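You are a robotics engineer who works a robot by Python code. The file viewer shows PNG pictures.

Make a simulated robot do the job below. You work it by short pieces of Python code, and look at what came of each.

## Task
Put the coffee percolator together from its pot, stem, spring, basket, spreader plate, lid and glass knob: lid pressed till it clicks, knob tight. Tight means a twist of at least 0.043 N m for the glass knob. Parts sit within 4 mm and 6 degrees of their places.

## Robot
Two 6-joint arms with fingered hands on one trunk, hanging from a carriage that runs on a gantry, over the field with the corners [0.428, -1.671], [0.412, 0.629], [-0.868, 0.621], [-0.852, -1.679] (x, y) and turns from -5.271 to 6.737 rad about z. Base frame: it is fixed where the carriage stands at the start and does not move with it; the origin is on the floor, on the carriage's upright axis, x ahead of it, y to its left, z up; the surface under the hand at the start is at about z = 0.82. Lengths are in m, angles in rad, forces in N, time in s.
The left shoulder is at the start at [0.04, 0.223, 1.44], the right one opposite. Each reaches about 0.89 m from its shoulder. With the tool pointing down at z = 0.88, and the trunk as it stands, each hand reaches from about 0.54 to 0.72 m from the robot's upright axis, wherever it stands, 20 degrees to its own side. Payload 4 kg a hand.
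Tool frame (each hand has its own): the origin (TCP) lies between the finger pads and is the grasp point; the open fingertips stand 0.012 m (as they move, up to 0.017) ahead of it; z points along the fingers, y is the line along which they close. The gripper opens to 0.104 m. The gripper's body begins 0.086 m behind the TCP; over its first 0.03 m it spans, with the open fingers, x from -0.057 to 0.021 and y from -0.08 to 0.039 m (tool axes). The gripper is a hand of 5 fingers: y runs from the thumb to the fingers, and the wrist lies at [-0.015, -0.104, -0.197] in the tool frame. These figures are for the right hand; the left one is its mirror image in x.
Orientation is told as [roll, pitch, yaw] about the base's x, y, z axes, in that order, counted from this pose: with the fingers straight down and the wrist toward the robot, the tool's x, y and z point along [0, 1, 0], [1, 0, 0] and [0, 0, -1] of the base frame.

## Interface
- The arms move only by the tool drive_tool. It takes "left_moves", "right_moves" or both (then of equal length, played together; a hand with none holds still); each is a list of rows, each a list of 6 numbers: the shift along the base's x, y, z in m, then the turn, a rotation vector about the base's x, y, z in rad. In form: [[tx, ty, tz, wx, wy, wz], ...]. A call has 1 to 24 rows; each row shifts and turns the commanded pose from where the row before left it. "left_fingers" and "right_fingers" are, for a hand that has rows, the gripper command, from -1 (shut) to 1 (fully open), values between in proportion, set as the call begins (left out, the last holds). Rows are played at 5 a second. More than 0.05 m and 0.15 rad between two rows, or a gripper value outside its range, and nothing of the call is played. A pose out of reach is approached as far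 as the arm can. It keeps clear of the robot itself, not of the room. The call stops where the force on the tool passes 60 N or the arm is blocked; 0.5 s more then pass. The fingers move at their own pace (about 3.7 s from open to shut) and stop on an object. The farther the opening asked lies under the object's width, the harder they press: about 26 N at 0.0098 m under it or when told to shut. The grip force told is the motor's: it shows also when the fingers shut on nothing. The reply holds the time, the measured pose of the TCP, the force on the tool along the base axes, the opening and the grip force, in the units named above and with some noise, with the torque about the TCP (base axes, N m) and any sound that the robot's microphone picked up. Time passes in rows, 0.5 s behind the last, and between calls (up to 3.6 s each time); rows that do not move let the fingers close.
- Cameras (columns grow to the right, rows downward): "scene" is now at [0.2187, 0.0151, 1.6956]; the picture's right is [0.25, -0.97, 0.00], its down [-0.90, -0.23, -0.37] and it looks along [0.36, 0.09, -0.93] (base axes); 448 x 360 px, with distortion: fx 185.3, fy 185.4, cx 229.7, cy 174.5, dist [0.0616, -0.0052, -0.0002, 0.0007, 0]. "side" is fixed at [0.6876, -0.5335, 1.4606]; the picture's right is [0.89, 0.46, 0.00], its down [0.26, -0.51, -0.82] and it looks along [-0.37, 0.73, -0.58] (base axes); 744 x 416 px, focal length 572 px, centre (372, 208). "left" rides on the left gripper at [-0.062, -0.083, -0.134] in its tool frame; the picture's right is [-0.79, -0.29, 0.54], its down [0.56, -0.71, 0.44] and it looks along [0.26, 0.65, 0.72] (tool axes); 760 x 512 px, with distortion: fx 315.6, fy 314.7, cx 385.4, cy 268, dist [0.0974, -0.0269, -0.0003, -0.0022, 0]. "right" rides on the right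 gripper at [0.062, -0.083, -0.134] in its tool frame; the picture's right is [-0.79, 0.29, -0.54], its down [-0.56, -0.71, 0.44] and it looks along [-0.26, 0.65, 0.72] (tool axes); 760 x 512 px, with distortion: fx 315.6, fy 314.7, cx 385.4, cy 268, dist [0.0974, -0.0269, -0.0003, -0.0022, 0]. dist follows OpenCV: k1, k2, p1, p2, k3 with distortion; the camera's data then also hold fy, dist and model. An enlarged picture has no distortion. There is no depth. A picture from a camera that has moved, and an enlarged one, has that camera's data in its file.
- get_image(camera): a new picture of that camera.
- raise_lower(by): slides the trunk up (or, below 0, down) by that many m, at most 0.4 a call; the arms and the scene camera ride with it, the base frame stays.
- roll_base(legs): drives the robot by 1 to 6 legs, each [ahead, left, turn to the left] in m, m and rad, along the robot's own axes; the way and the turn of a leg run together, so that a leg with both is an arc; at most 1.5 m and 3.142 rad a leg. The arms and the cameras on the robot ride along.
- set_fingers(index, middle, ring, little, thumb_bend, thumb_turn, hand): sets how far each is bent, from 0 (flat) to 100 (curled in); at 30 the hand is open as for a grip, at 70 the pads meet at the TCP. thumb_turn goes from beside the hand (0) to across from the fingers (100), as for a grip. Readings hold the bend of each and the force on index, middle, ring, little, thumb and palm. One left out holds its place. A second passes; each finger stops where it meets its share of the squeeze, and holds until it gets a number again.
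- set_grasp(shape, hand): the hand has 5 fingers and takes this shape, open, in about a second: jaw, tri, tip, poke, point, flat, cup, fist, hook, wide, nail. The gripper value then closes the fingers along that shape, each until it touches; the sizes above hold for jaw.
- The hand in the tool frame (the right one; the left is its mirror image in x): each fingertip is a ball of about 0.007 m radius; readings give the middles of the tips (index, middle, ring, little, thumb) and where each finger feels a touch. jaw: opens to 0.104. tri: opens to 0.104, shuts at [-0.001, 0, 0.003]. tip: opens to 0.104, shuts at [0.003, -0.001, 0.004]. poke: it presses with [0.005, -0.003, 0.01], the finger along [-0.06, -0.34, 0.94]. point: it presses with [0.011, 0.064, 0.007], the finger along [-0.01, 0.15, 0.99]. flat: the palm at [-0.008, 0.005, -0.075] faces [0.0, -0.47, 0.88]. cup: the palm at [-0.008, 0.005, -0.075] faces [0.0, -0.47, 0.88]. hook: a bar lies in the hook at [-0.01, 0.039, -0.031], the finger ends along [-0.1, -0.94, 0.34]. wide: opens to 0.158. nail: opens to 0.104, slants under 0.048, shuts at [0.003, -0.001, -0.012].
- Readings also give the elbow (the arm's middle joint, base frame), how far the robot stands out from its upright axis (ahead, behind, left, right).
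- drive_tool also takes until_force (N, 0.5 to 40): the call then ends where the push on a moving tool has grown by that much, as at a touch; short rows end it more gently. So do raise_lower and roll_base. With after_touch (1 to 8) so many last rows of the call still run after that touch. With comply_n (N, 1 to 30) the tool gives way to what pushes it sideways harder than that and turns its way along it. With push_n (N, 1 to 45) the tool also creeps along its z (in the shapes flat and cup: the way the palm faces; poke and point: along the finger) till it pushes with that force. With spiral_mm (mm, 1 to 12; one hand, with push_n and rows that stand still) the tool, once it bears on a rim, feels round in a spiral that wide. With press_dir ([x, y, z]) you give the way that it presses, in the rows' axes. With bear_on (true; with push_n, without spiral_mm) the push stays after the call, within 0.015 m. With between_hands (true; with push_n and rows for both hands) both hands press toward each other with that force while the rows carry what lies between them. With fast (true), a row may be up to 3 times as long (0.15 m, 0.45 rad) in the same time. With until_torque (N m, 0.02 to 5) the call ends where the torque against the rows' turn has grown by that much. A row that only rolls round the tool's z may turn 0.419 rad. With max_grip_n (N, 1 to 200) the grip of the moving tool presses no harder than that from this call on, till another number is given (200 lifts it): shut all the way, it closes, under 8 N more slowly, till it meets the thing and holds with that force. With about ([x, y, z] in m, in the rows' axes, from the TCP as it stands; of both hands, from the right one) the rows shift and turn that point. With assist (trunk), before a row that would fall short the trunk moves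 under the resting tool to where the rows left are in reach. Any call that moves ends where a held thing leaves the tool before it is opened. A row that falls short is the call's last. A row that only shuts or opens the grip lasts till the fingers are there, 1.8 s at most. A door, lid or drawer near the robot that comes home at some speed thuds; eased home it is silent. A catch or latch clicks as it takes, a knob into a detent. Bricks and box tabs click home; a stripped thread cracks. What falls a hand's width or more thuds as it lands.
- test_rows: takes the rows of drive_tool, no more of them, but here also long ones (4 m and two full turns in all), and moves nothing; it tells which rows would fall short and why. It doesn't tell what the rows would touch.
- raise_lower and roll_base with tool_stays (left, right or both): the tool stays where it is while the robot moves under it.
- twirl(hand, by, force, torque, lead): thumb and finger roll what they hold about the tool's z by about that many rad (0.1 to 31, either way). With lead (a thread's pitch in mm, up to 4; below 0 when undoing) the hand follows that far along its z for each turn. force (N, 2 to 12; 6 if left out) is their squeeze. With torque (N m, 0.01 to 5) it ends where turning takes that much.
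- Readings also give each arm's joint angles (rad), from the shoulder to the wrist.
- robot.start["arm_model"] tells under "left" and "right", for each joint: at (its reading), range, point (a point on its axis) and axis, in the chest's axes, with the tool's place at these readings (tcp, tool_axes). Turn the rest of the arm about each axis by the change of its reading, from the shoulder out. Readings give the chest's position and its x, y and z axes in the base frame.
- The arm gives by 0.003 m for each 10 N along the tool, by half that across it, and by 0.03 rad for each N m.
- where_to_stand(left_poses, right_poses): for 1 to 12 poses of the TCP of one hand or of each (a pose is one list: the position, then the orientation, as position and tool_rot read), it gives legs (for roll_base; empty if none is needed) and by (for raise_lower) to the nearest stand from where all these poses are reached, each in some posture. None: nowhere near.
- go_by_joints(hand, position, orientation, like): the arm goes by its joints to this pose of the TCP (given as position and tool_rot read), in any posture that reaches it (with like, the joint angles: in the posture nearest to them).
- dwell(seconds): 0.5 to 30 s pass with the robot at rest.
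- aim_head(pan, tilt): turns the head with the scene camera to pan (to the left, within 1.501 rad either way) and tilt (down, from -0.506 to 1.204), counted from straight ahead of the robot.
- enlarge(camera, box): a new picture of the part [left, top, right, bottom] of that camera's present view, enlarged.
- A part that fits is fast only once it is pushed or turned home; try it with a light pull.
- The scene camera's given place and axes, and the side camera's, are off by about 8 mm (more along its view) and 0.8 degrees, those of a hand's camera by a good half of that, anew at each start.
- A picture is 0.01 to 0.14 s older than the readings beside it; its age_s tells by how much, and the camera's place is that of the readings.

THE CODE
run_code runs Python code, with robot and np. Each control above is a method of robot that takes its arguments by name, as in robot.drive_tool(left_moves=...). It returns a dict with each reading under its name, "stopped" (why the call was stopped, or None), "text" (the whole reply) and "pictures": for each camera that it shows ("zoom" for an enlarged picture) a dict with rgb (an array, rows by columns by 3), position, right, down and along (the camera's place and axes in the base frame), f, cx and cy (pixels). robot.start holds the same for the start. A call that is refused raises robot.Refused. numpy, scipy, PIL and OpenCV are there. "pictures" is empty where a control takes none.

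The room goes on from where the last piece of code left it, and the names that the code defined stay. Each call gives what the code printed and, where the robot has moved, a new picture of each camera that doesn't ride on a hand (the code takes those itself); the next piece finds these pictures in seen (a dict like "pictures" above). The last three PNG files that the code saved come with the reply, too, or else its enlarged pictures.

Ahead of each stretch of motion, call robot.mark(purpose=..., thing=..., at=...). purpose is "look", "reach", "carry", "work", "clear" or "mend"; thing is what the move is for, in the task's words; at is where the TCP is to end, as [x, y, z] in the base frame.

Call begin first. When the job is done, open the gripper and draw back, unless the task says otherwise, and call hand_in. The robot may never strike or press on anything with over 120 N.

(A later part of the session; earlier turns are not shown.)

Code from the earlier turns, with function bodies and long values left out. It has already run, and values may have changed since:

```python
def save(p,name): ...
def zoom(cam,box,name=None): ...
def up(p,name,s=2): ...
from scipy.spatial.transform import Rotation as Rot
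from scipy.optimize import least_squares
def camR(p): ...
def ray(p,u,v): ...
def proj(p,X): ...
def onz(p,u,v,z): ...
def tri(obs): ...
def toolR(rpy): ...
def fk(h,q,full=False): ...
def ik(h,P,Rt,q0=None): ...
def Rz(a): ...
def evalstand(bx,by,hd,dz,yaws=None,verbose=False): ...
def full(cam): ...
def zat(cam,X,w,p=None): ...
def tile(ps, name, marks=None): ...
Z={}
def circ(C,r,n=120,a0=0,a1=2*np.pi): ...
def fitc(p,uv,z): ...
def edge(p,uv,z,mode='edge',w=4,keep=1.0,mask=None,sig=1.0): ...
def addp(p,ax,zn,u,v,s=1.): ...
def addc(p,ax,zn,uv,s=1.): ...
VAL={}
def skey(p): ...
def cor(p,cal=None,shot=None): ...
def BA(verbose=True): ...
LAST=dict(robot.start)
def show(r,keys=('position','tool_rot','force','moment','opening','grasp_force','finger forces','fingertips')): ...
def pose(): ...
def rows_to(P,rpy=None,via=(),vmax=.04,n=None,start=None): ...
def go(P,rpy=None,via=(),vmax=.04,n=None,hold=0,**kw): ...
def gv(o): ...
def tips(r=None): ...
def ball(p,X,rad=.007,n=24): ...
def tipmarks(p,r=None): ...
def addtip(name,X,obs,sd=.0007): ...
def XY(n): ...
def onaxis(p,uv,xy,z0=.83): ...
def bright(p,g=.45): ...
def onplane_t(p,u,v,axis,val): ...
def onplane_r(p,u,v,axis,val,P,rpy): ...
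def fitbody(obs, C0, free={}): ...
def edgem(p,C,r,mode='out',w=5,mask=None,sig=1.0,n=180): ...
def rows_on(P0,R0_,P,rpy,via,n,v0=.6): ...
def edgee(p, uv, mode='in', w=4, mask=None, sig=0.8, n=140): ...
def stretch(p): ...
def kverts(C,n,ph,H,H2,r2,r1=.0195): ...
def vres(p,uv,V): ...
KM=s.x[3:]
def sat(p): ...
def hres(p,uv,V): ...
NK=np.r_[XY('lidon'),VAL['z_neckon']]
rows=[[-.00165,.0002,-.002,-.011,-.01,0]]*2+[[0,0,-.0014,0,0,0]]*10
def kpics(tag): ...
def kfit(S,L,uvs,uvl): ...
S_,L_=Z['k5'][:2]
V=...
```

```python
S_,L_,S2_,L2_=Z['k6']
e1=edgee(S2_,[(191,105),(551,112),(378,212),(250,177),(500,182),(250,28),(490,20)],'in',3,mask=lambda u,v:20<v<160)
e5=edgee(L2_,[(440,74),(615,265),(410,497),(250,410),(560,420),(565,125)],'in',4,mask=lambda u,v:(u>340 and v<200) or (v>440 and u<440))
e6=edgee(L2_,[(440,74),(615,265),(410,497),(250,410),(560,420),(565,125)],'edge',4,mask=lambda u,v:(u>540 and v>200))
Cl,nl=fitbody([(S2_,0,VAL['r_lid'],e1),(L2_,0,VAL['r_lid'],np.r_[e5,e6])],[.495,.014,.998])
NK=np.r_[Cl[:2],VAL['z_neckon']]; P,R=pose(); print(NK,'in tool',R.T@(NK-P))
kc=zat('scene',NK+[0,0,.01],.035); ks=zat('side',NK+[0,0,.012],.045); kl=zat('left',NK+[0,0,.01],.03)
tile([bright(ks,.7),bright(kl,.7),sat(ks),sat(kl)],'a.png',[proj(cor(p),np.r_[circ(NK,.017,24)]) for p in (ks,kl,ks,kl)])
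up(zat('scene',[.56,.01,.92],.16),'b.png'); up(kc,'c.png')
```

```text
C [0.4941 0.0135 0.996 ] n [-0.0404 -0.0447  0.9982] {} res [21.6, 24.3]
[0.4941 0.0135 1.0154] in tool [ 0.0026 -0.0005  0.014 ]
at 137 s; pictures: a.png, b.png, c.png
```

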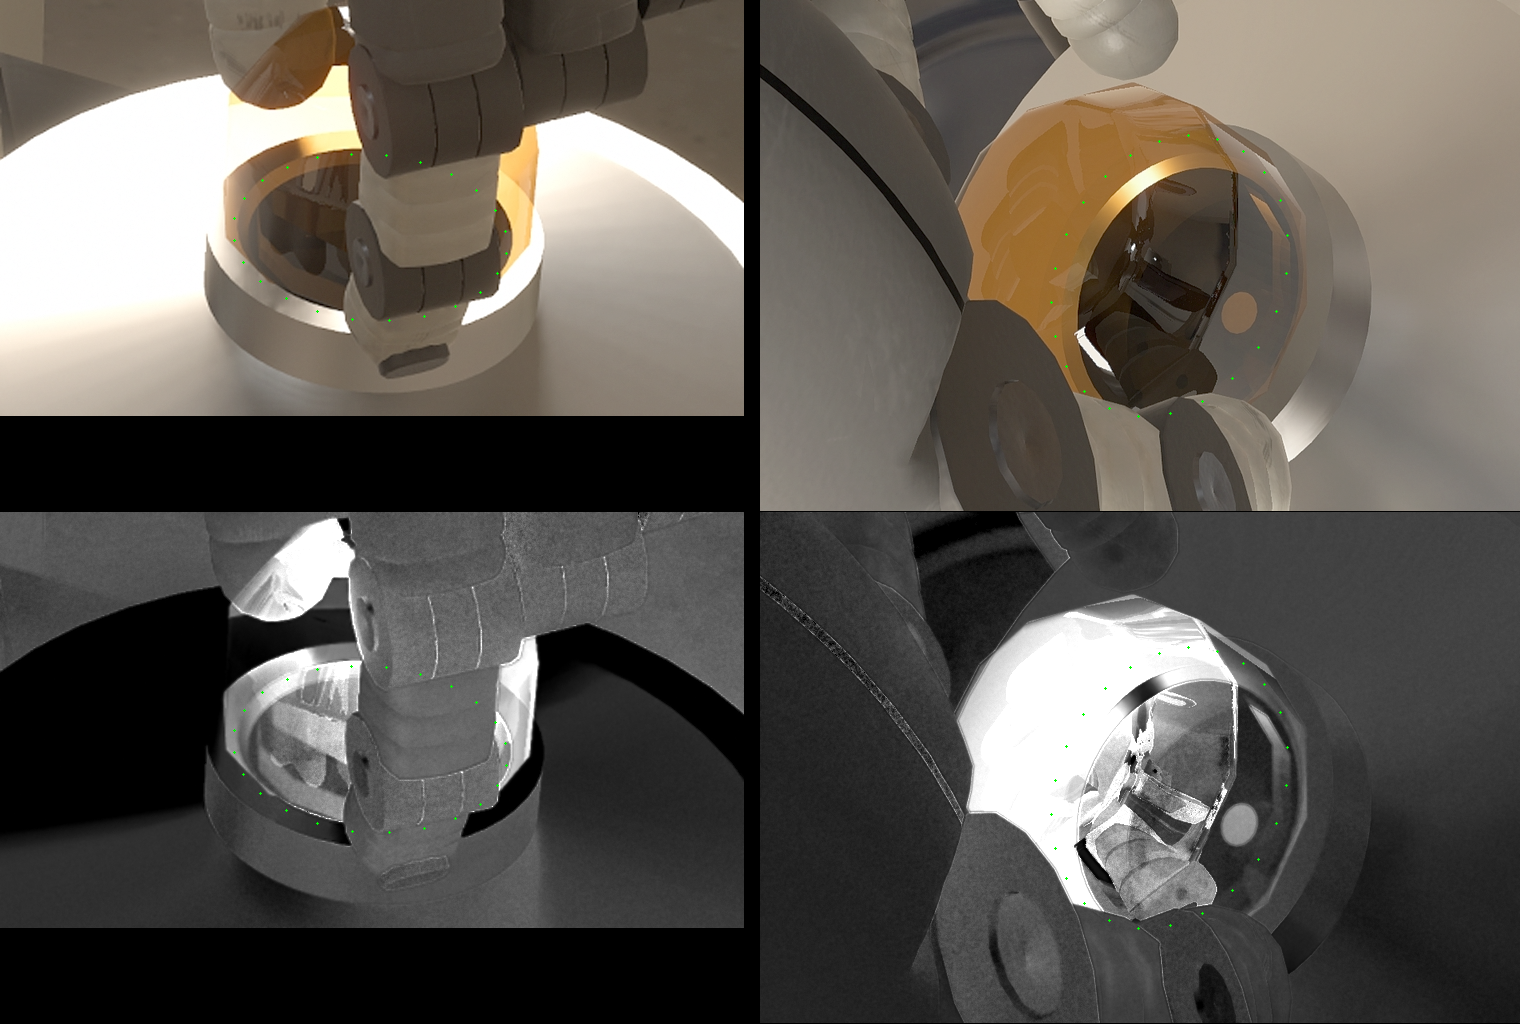

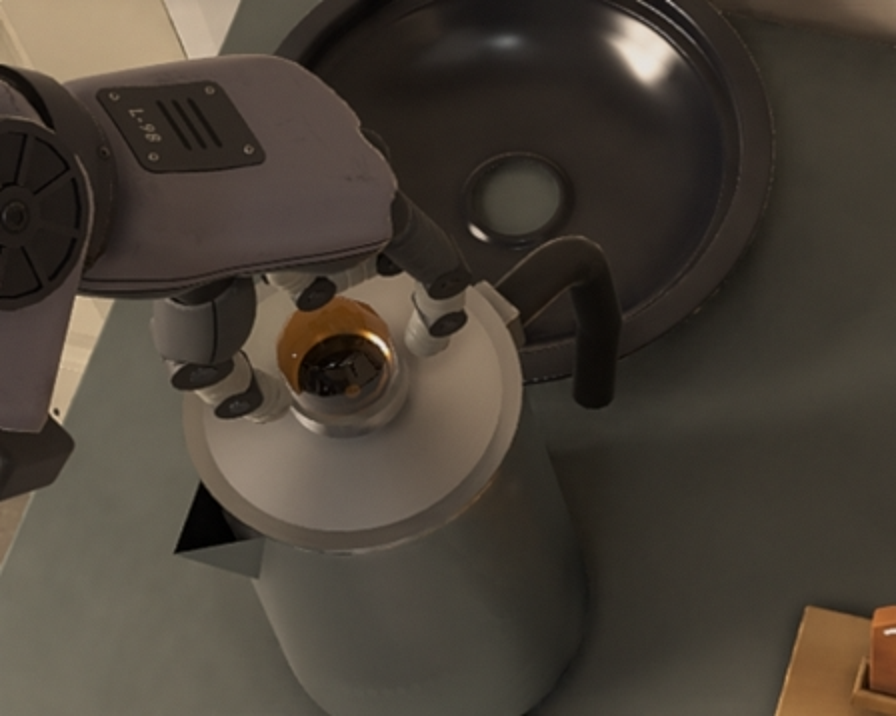

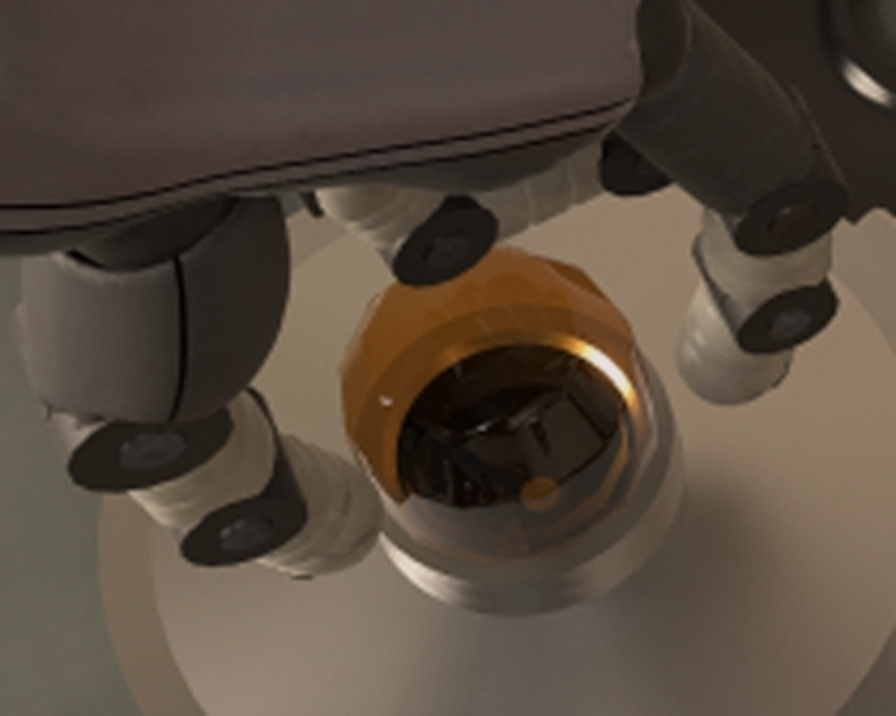

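```python
print('side',fitc(cor(S2_),e1,VAL['z_lidon'])[:2]); print('left',fitc(cor(L2_),np.r_[e5,e6],VAL['z_lidon'])[:2])
print('side neck',fitc(cor(ks),[(205,240),(544,248),(330,333),(480,315),(250,300)],VAL['z_neckon'])[:2])
print('left neck',fitc(cor(kl),[(573,265),(545,170),(540,375),(480,128)],VAL['z_neckon'])[:2])
print('stem tip',onz(cor(kl),479,313,VAL['z_top']),onz(cor(kc),539/2,494/2,VAL['z_top']),'before',onz(cor(Z['k1'][3]),254,203,VAL['z_top']),onz(cor(Z['k5'][1]),440,302,VAL['z_top']))
print(kl['position'],kl['age_s'],P+R@[-.062,-.083,-.134],L2_['position'])
tile([bright(S2_,.7),bright(L2_,.7)],'a.png',[e1,np.r_[e5,e6]])
```

```text
side (array([0.494 , 0.0151, 0.998 ]), np.float64(0.05909501806504029))
left (array([0.4909, 0.014 , 0.998 ]), np.float64(0.057697846450626276))
side neck (array([0.4942, 0.0144, 1.0154]), np.float64(0.021191961751901772))
left neck (array([0.4906, 0.0142, 1.0154]), np.float64(0.019761232166709247))
stem tip [0.4914 0.0142 1.0021] [0.494  0.0141 1.0021] before [0.4973 0.0088 1.0021] [0.4961 0.0093 1.0021]
[0.382  0.0264 1.158 ] 0.013 [0.3815 0.0249 1.1571] [0.382  0.0264 1.158 ]
at 137 s; pictures: a.png
```

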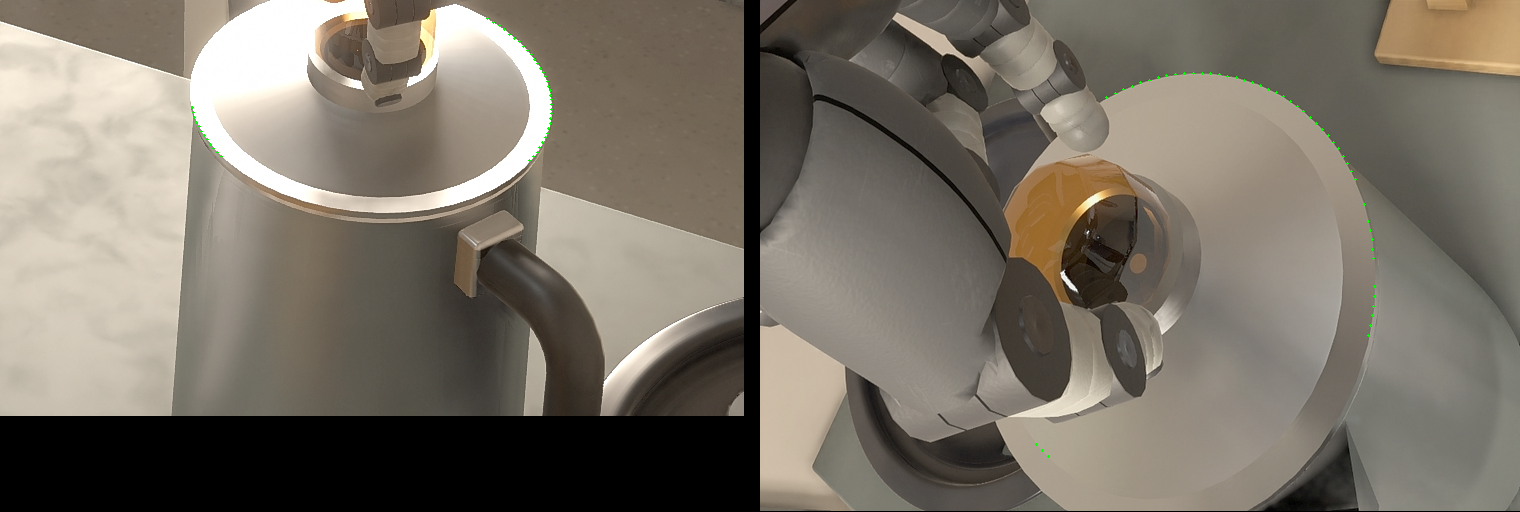

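```python
NK=np.r_[.4941,.0148,VAL['z_neckon']]
tile([bright(ks,.7),bright(kl,.7),bright(kc,.7)],'a.png',[np.r_[tipmarks(p),proj(cor(p),circ(NK,.017,24))] for p in (ks,kl,kc)])
def kpose(yaw,zc):
    rpy=[0,-.03,yaw]; R=toolR(rpy); return np.r_[NK[:2],zc]-R@[-.0038,-.0015,.0036],R
def arc_rows(y0,y1,n,zc,start=None,blend=3):
    P,R=start or pose(); rows=[]; P0,R0_=kpose(y0,zc); dP=P-P0; dR=Rot.from_matrix(R@R0_.T).as_rotvec()
    t=(np.arange(n)+.5)/n; v=np.minimum(1,np.minimum(t,1-t)*n/1.5+.1); u=np.cumsum(v)/v.sum()
    for i,ui in enumerate(u):
        Pn,Rn=kpose(y0+(y1-y0)*ui,zc); f=max(0,1-(i+1)/blend); Pn=Pn+f*dP; Rn=Rot.from_rotvec(f*dR).as_matrix()@Rn
        rows.append(np.r_[Pn-P,Rot.from_matrix(Rn@R.T).as_rotvec()].tolist()); P,R=Pn,Rn
    return rows
ch=np.array(LAST['chest position'])
for yaw in (.7,.5,.3,0,-.5,-1,-1.3,-1.6,-1.8):
    Pn,Rn=kpose(yaw,1.025); print(yaw,ik('left',Pn-ch,Rn,LAST['left_joint angles']))
rows=arc_rows(-.758,.45,11,1.025); print(robot.test_rows(left_moves=rows)['text'])
```

```text
0.7 (array([ 0.297 , -0.1653,  0.    ,  1.618 , -0.5865, -1.3788,  0.6584]), np.float64(7.661978624450533e-11), np.float64(0.23617109224217026))
0.5 (array([ 0.2726, -0.1227,  0.    ,  1.6821, -0.4314, -1.3473,  0.4598]), np.float64(6.08160067751933e-14), np.float64(0.2787233487581988))
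0.3 (array([ 0.258 , -0.0677,  0.    ,  1.7318, -0.2554, -1.3379,  0.2701]), np.float64(2.4993712827175503e-09), np.float64(0.3336869418364722))
0 (array([ 0.2543,  0.032 ,  0.    ,  1.7737,  0.0299, -1.3521,  0.0066]), np.float64(1.6190698728713813e-13), np.float64(0.4334304820145122))
-0.5 (array([ 0.3038,  0.196 ,  0.    ,  1.7387,  0.4964, -1.4231, -0.4151]), np.float64(1.0519180072458215e-14), np.float64(0.5840311473323445))
-1 (array([ 0.4316,  0.2764,  0.    ,  1.5687,  0.8308, -1.5888, -0.8716]), np.float64(5.309938176124802e-10), np.float64(0.4183668060740313))
-1.3 (array([ 0.538 ,  0.273 ,  0.    ,  1.4132,  0.9189, -1.7357, -1.1568]), np.float64(1.4755696223375431e-13), np.float64(0.2714244957429588))
-1.6 (array([ 0.6565,  0.2411,  0.    ,  1.2272,  0.9142, -1.8898, -1.4513]), np.float64(9.918480822420207e-11), np.float64(0.11732367456116277))
-1.8 (array([ 0.7389,  0.2094,  0.    ,  1.0877,  0.8613, -1.9807, -1.6587]), np.float64(3.2167666153799256e-06), np.float64(0.026434590967201466))
every row is in reach
left fingertips at the last pose, as now bent (base frame): [[0.522, 0.023, 1.026], [0.485, 0.026, 1.079], [0.474, 0.038, 1.087], [0.466, 0.052, 1.093], [0.469, 0.006, 1.025]]
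at 137 s; pictures: scene, side, a.png
```

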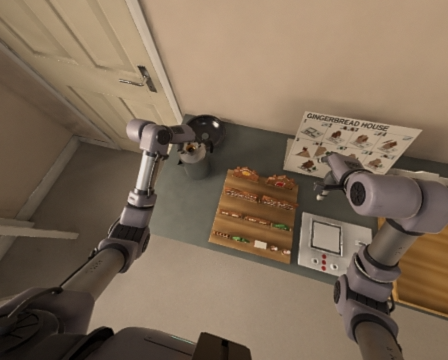

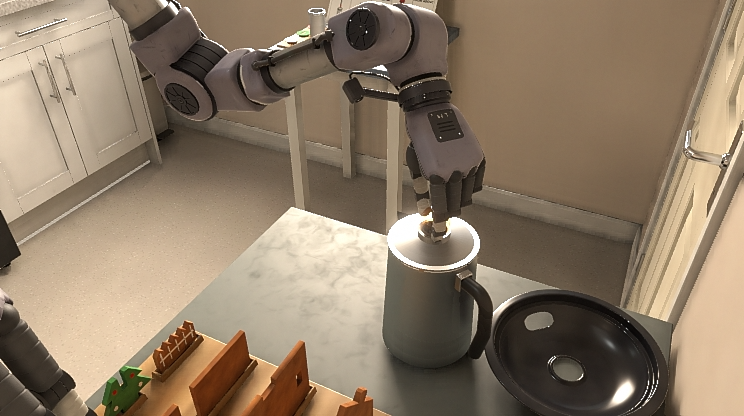

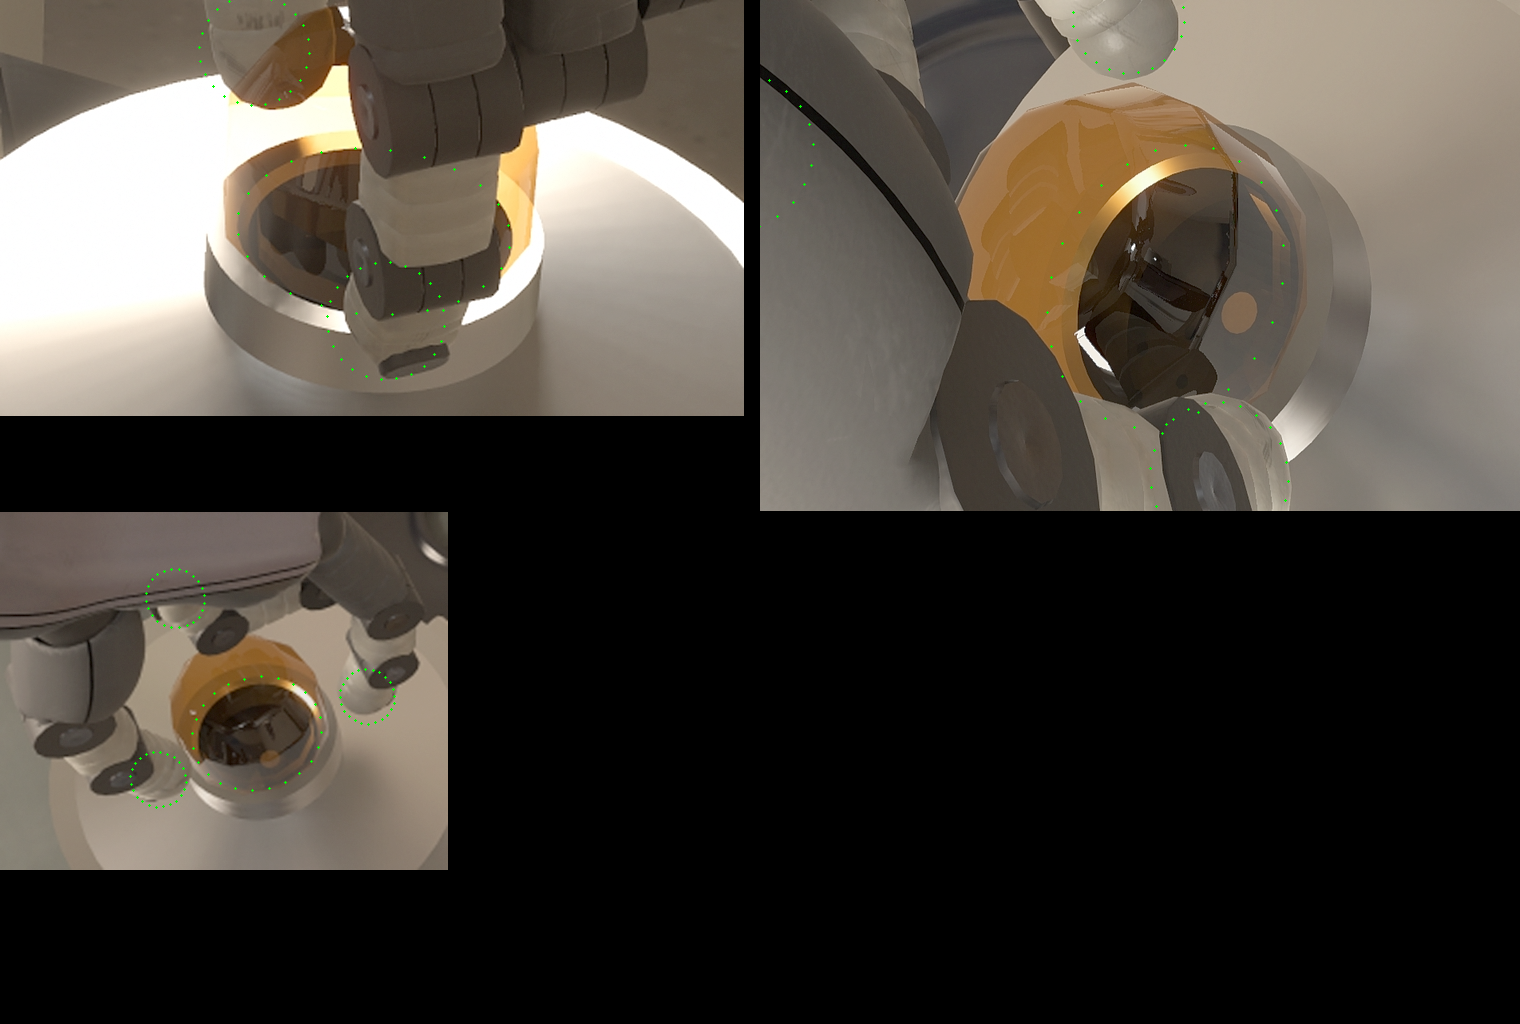

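```python
robot.mark(purpose='work',thing='glass knob',at=kpose(.65,1.025)[0].tolist())
P,R=pose()
rows=arc_rows(-.758,.65,12,1.025,start=(P+[.001,.0005,0],R))
t=robot.test_rows(left_moves=rows)['text']; print(t)
if t.startswith('every row'):
    r=show(robot.drive_tool(left_moves=rows,left_fingers=gv(.05)))
    kpics('k7')
    P,R=pose(); print('in tool',R.T@(np.r_[NK[:2],1.025]-P))
```

```text
every row is in reach
left fingertips at the last pose, as now bent (base frame): [[0.519, 0.028, 1.026], [0.482, 0.023, 1.079], [0.469, 0.033, 1.087], [0.459, 0.045, 1.093], [0.47, 0.001, 1.025]]
t 139.7 stopped: None | position=[0.493, 0.0193, 1.0301] tool_rot=[-0.004, -0.03, 0.651] force=[0.2, -0.5, -0.5] moment=[0.01, 0.02, 0.01] opening=0.0489 grasp_force=0.0 finger forces=[0.0, 0.1, 0.0, 0.0, 0.0, 0.0] fingertips=[[-0.0084, 0.0308, 0.0039], [0.0101, -0.0036, -0.0475], [0.0266, -0.008, -0.055], [0.042, -0.0085, -0.062], [-0.0011, -0.0336, 0.003]]
   > left joints allow a turn about the tool's z of: [2.443, -1.396]
in tool [-0.0042 -0.002   0.0051]
at 140 s; pictures: scene, side, a.png
```

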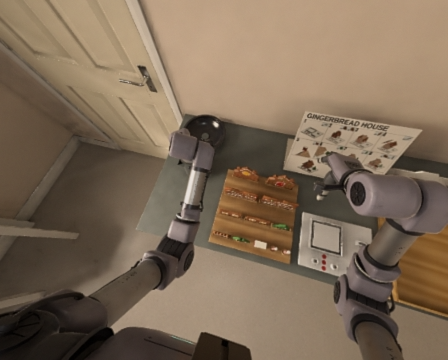

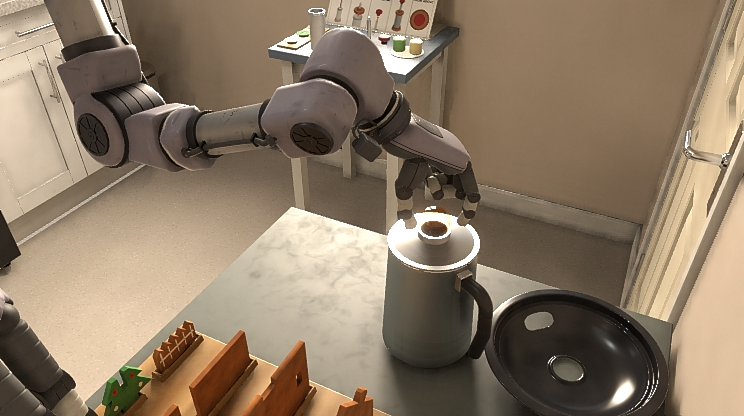

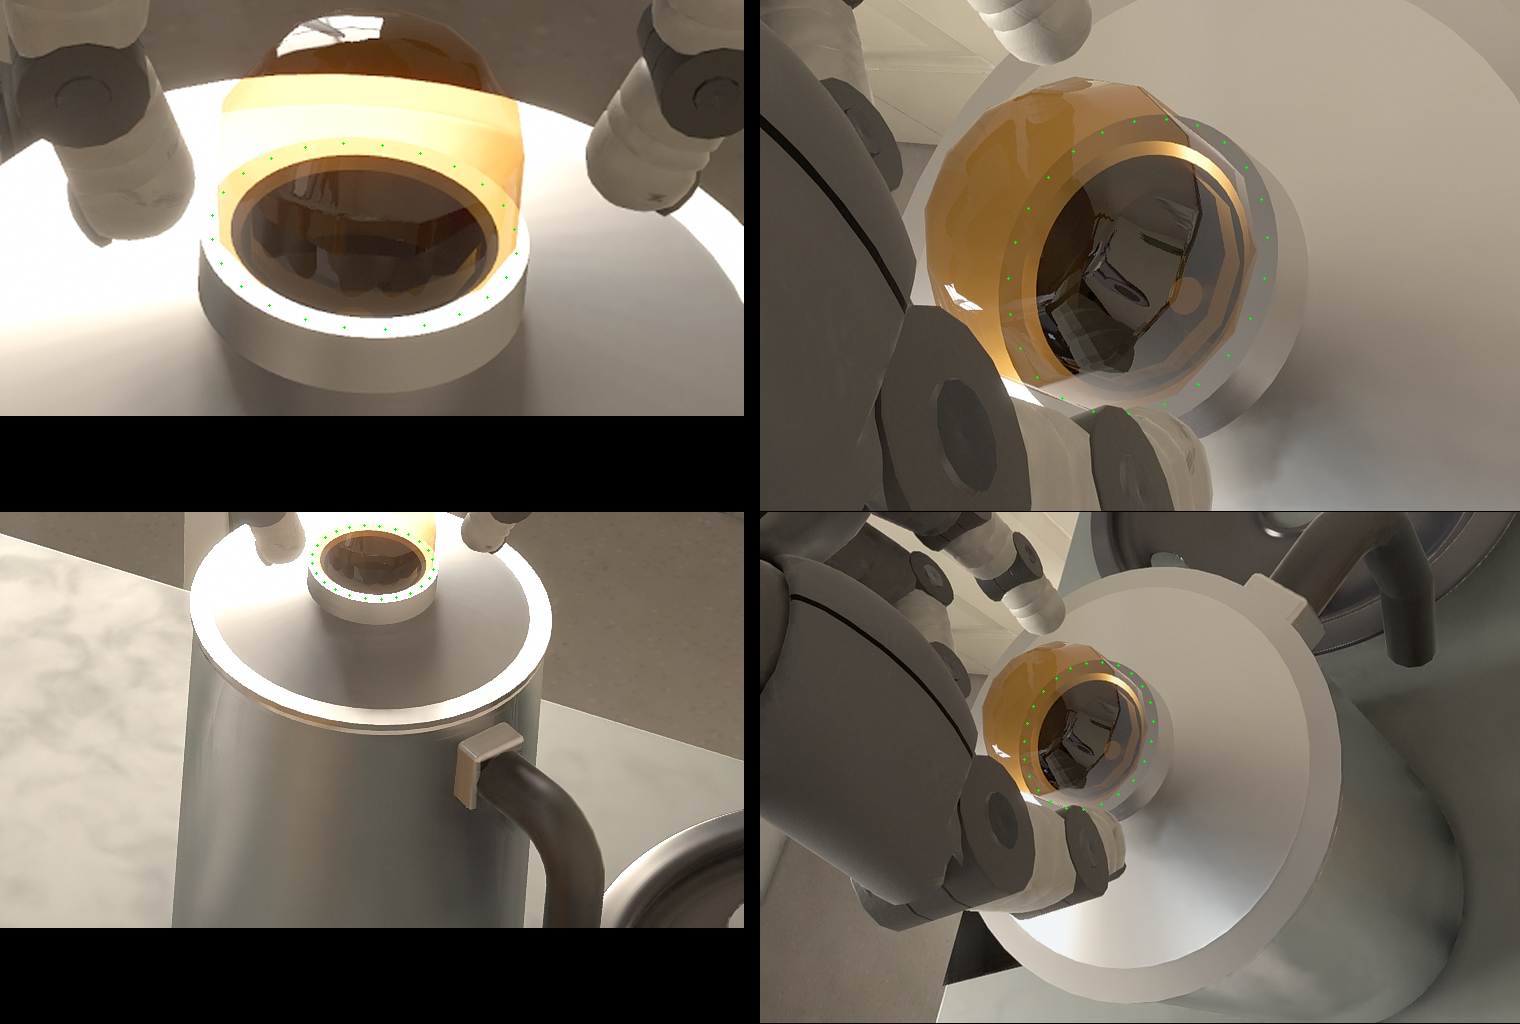

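```python
S_,L_=Z['k7'][:2]
V=kfit(S_,L_,[(224,100),(218,225),(222,242),(262,286),(340,316),(425,312),(492,280),(520,228),(523,155),(519,103),(494,68),(456,26),(392,10),(325,11),(272,42)],[(378,85),(315,77),(257,88),(225,115),(185,155),(165,210),(168,270),(176,300),(440,135),(483,175),(497,248),(482,325),(440,385)])
tile([bright(S_,.6),bright(L_,.6),sat(S_),sat(L_)],'b.png',[proj(cor(p),V) for p in (S_,L_)]*2)
r=show(robot.drive_tool(left_moves=[[0,0,-.001,0,0,0]]+[[0]*6]*5,left_fingers=-1,max_grip_n=4.5))
kpics('k8')
```

```text
offset from neck [-0.0001  0.0007  0.0017] lean [-0.0167 -0.0304] phase 0.2612191018987205 [ 1.   0.1 -0.7 -0.7  1.  -0.1  0.8  1.2 -0.3  5.7  3.3  6.9 -0.4  1.1 -0.4  0.1 -0.9  4.2 -5.3 -0.9  0.1  2.1  0.8 -1.3  3.   1.5  5.6 10. ]
t 141.8 stopped: None | position=[0.4944, 0.018, 1.0287] tool_rot=[-0.002, -0.032, 0.649] force=[1.9, 0.8, -0.1] moment=[-0.01, 0.0, 0.01] opening=0.033 grasp_force=3.2 finger forces=[2.9, 0.0, 0.1, 0.1, 2.7, 0.0] fingertips=[[-0.007, 0.0204, 0.0038], [0.0101, -0.0039, -0.0536], [0.0256, -0.0057, -0.0594], [0.0425, -0.0074, -0.0664], [-0.0005, -0.0276, 0.0026]]
   > left_mean force: [0.57, 0.03, 0.4]
   > left_touch: [[-0.0057, 0.0163, 0.0044], -, -, -, [-0.0014, -0.0208, 0.0035]]
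   > right_mean force: [0.22, -0.16, -0.4]
   > left joints allow a turn about the tool's z of: [2.443, -1.396]
at 142 s; pictures: scene, side, b.png, a.png
```

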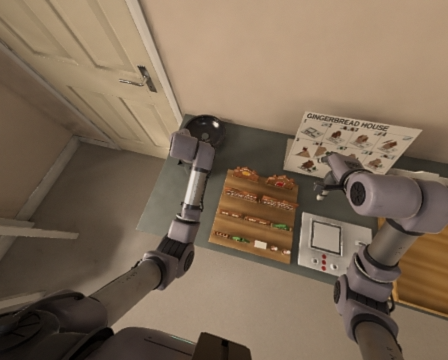

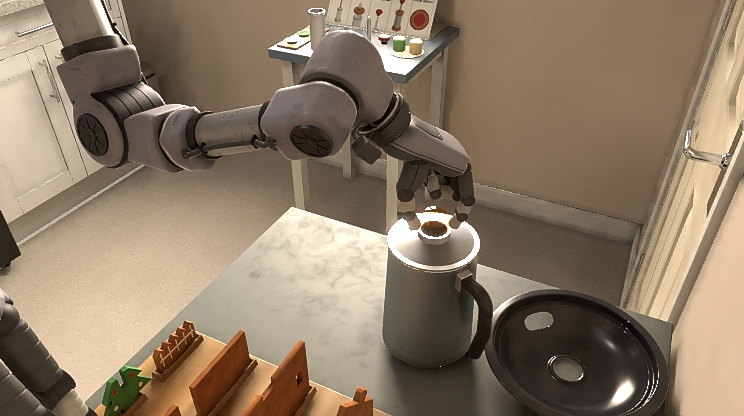

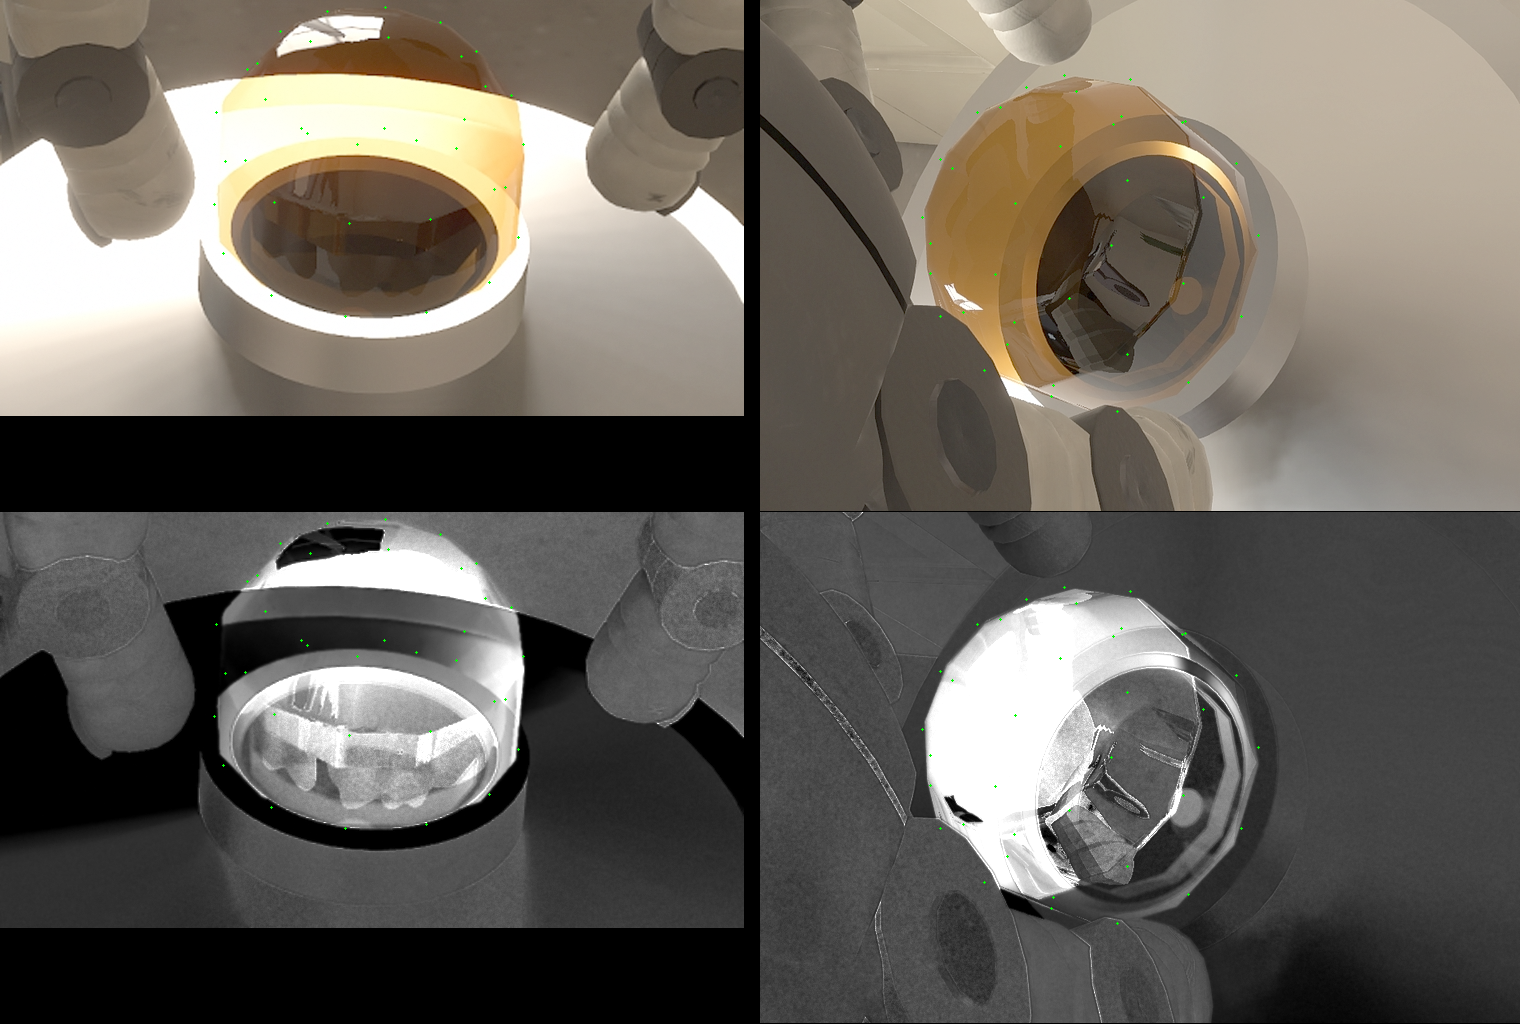

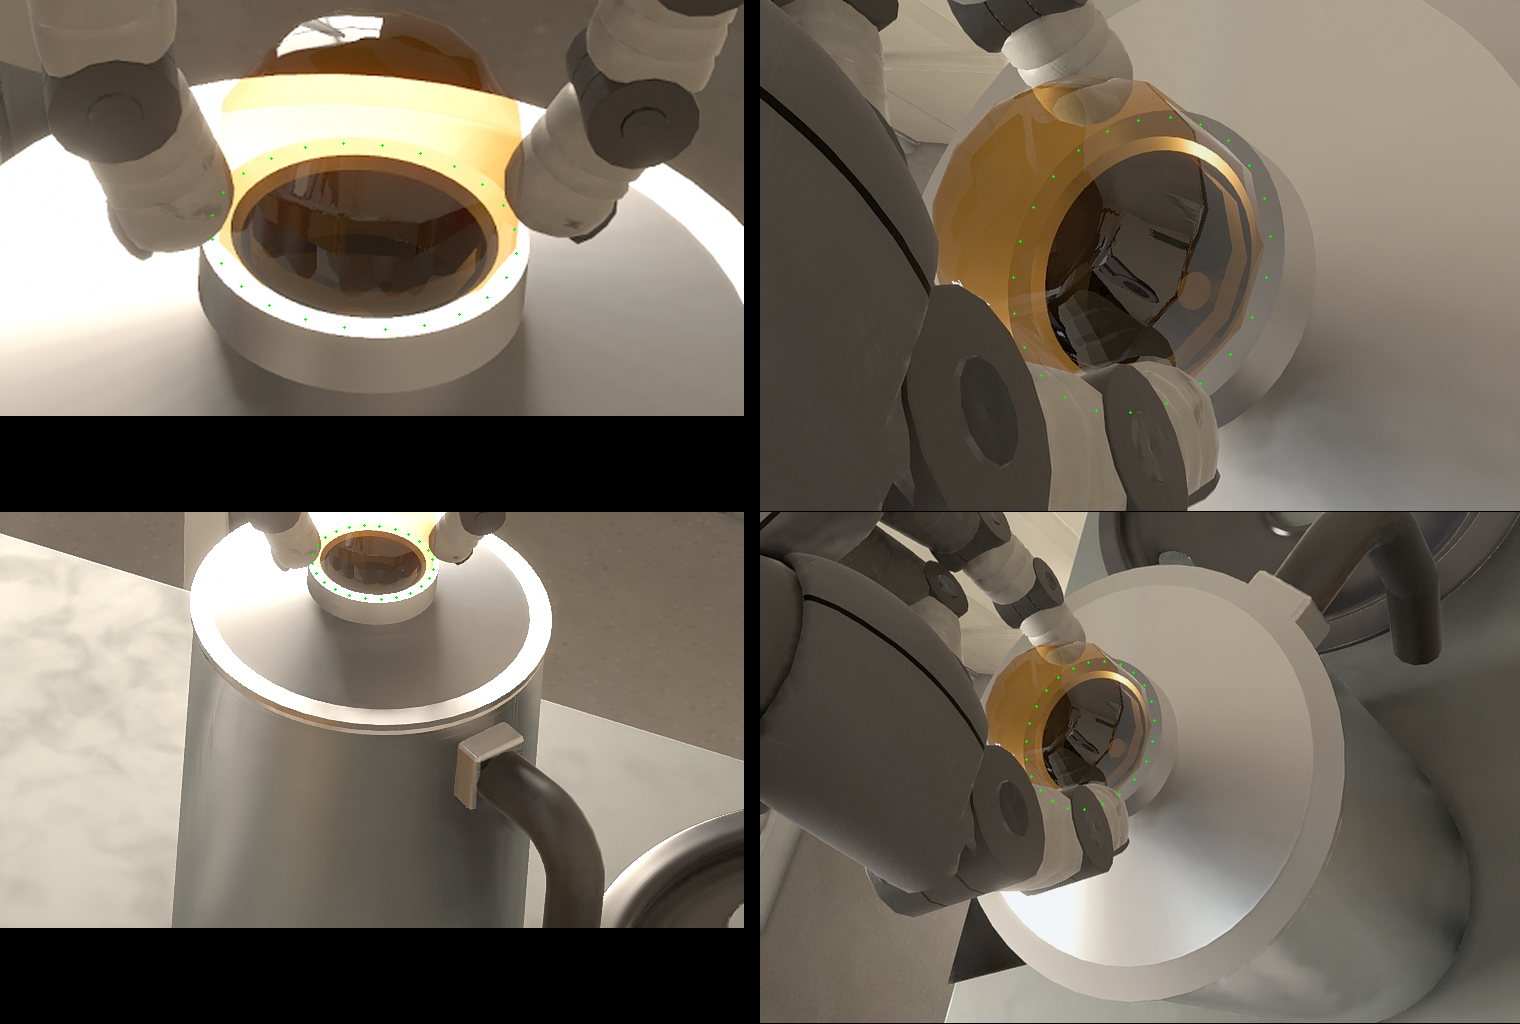

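```python
def stroke(total,n,tq=.07,push=3.):
    P,R=pose(); t=(np.arange(n)+.5)/n; v=np.minimum(1,np.minimum(t,1-t)*n/1.5+.1); v=v/v.sum()
    rows=[[0,0,0,0,0,-total*x] for x in v]
    return show(robot.drive_tool(left_moves=rows,about=np.r_[NK[:2]-P[:2],-.004].tolist(),until_torque=tq,push_n=push,press_dir=[0,0,-1]))
r=stroke(2.1,20)
kpics('k9')
```

```text
t 146.3 stopped: None | position=[0.4955, 0.0132, 1.0262] tool_rot=[-0.006, -0.032, -1.456] force=[-1.3, -0.7, 1.3] moment=[0.05, 0.01, 0.0] opening=0.0344 grasp_force=4.3 finger forces=[4.7, 0.1, 0.0, 0.0, 4.3, 0.0] fingertips=[[-0.007, 0.0204, 0.0038], [0.0104, -0.0024, -0.0564], [0.027, -0.0049, -0.0635], [0.0414, -0.0075, -0.0682], [0.0002, -0.0268, 0.0025]]
   > left_touch: [[-0.0056, 0.0165, 0.0037], -, -, -, [-0.0013, -0.0213, 0.003]]
   > left joints allow a turn about the tool's z of: [0.349, -3.491]
at 146 s; pictures: scene, side, a.png
```

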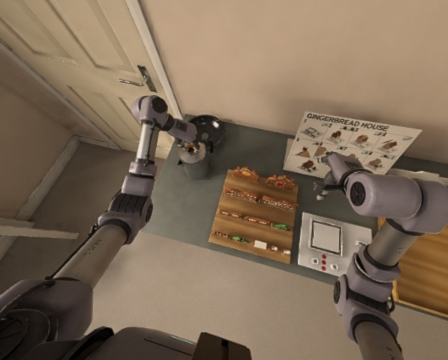

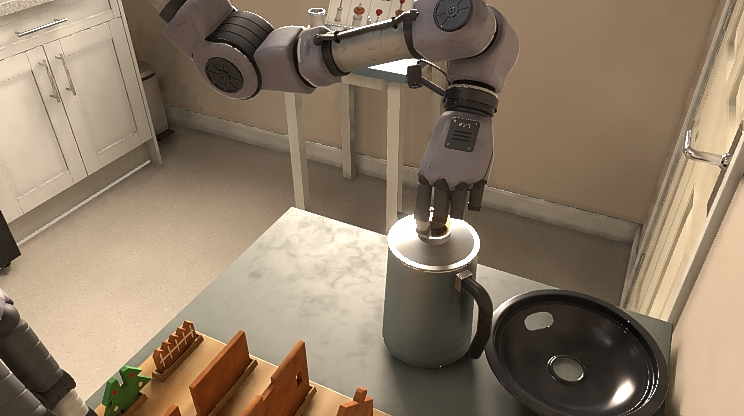

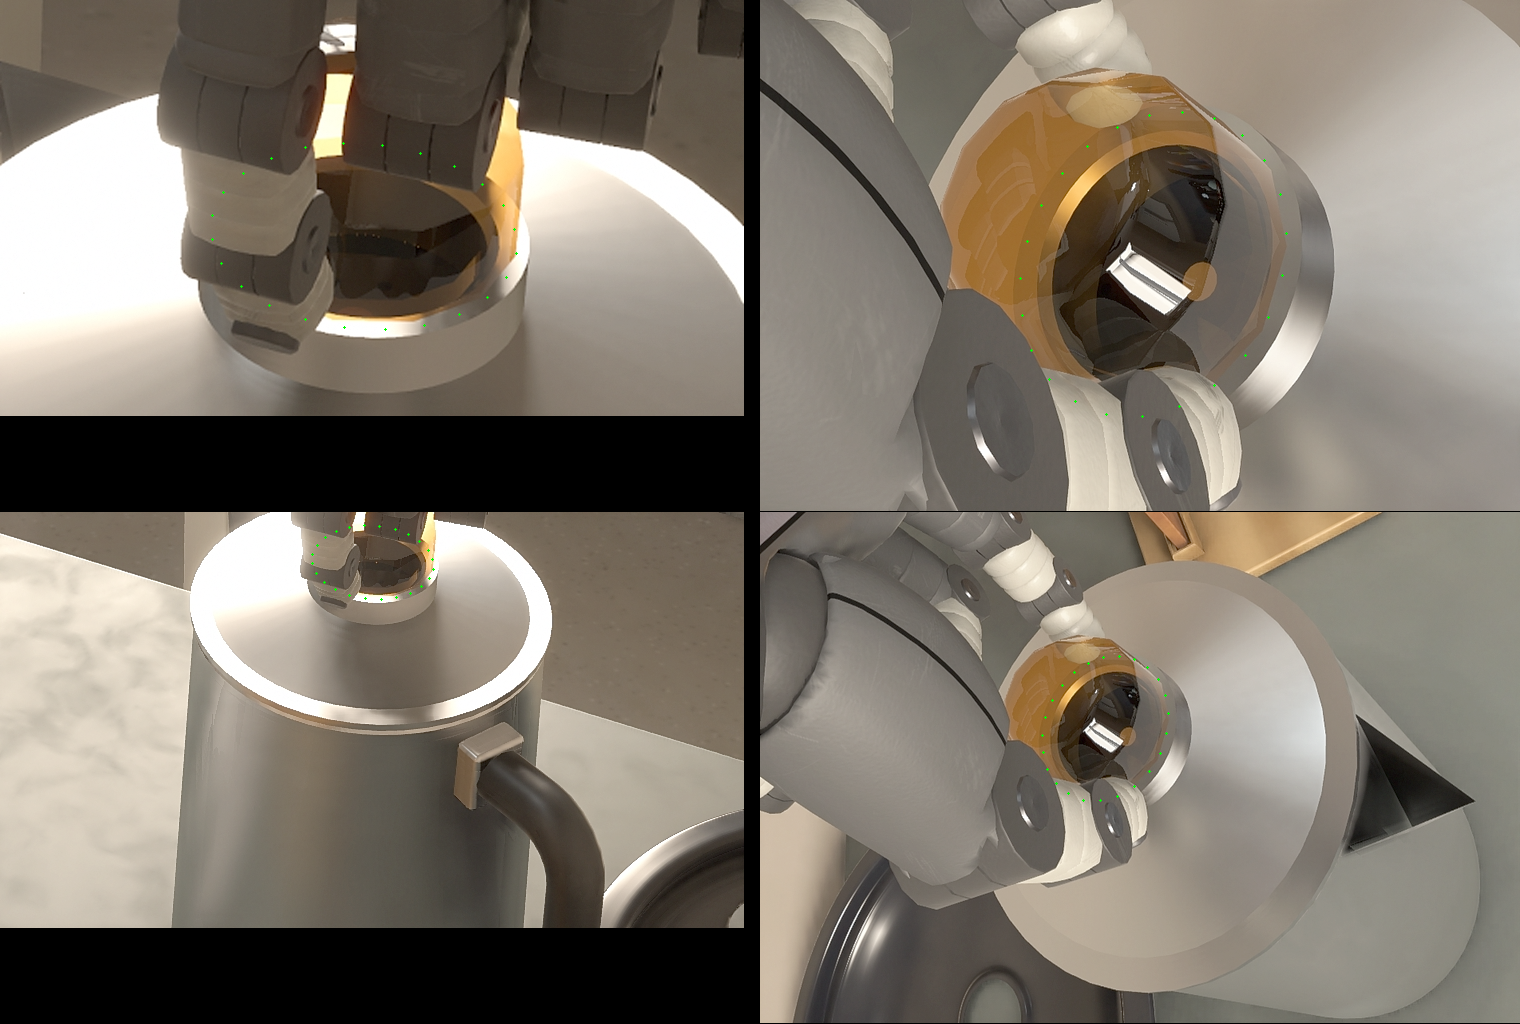

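```python
robot.mark(purpose='work',thing='glass knob',at=kpose(.65,1.024)[0].tolist())
r=show(robot.drive_tool(left_moves=[[0]*6],left_fingers=gv(.05)))
rows=arc_rows(LAST['left_tool_rot'][2],.65,16,1.024)
r=show(robot.drive_tool(left_moves=rows))
kpics('k10')
P,R=pose(); print('in tool',R.T@(np.r_[NK[:2],1.024]-P))
tile([sat(Z['k7'][0]),sat(Z['k10'][0]),sat(Z['k7'][1]),sat(Z['k10'][1])],'b.png')
```

```text
t 147.9 stopped: None | position=[0.4946, 0.0123, 1.0253] tool_rot=[-0.004, -0.03, -1.454] force=[0.4, 0.4, -0.1] moment=[0.04, -0.01, 0.03] opening=0.05 grasp_force=0.1 finger forces=[0.0, 0.1, 0.0, 0.0, 0.1, 0.0] fingertips=[[-0.0076, 0.0304, 0.0043], [0.01, -0.0042, -0.0487], [0.0261, -0.0068, -0.0565], [0.042, -0.01, -0.0617], [0.0007, -0.0331, 0.0029]]
   > left_mean force: [-0.2, -0.01, 0.72]
   > right_mean force: [0.03, -0.07, -0.13]
   > left joints allow a turn about the tool's z of: [0.349, -3.491]
t 151.6 stopped: None | position=[0.4936, 0.0192, 1.0275] tool_rot=[-0.002, -0.029, 0.652] force=[-0.1, 0.8, 0.4] moment=[0.03, 0.0, -0.02] opening=0.05 grasp_force=0.0 finger forces=[0.1, 0.0, 0.0, 0.0, 0.0, 0.0] fingertips=[[-0.0076, 0.0304, 0.0043], [0.01, -0.0042, -0.0487], [0.0261, -0.0068, -0.0565], [0.042, -0.01, -0.0617], [0.0007, -0.0331, 0.0029]]
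   > left joints allow a turn about the tool's z of: [2.443, -1.396]
in tool [-0.0038 -0.0024  0.0034]
at 152 s; pictures: scene, side, a.png, b.png
```

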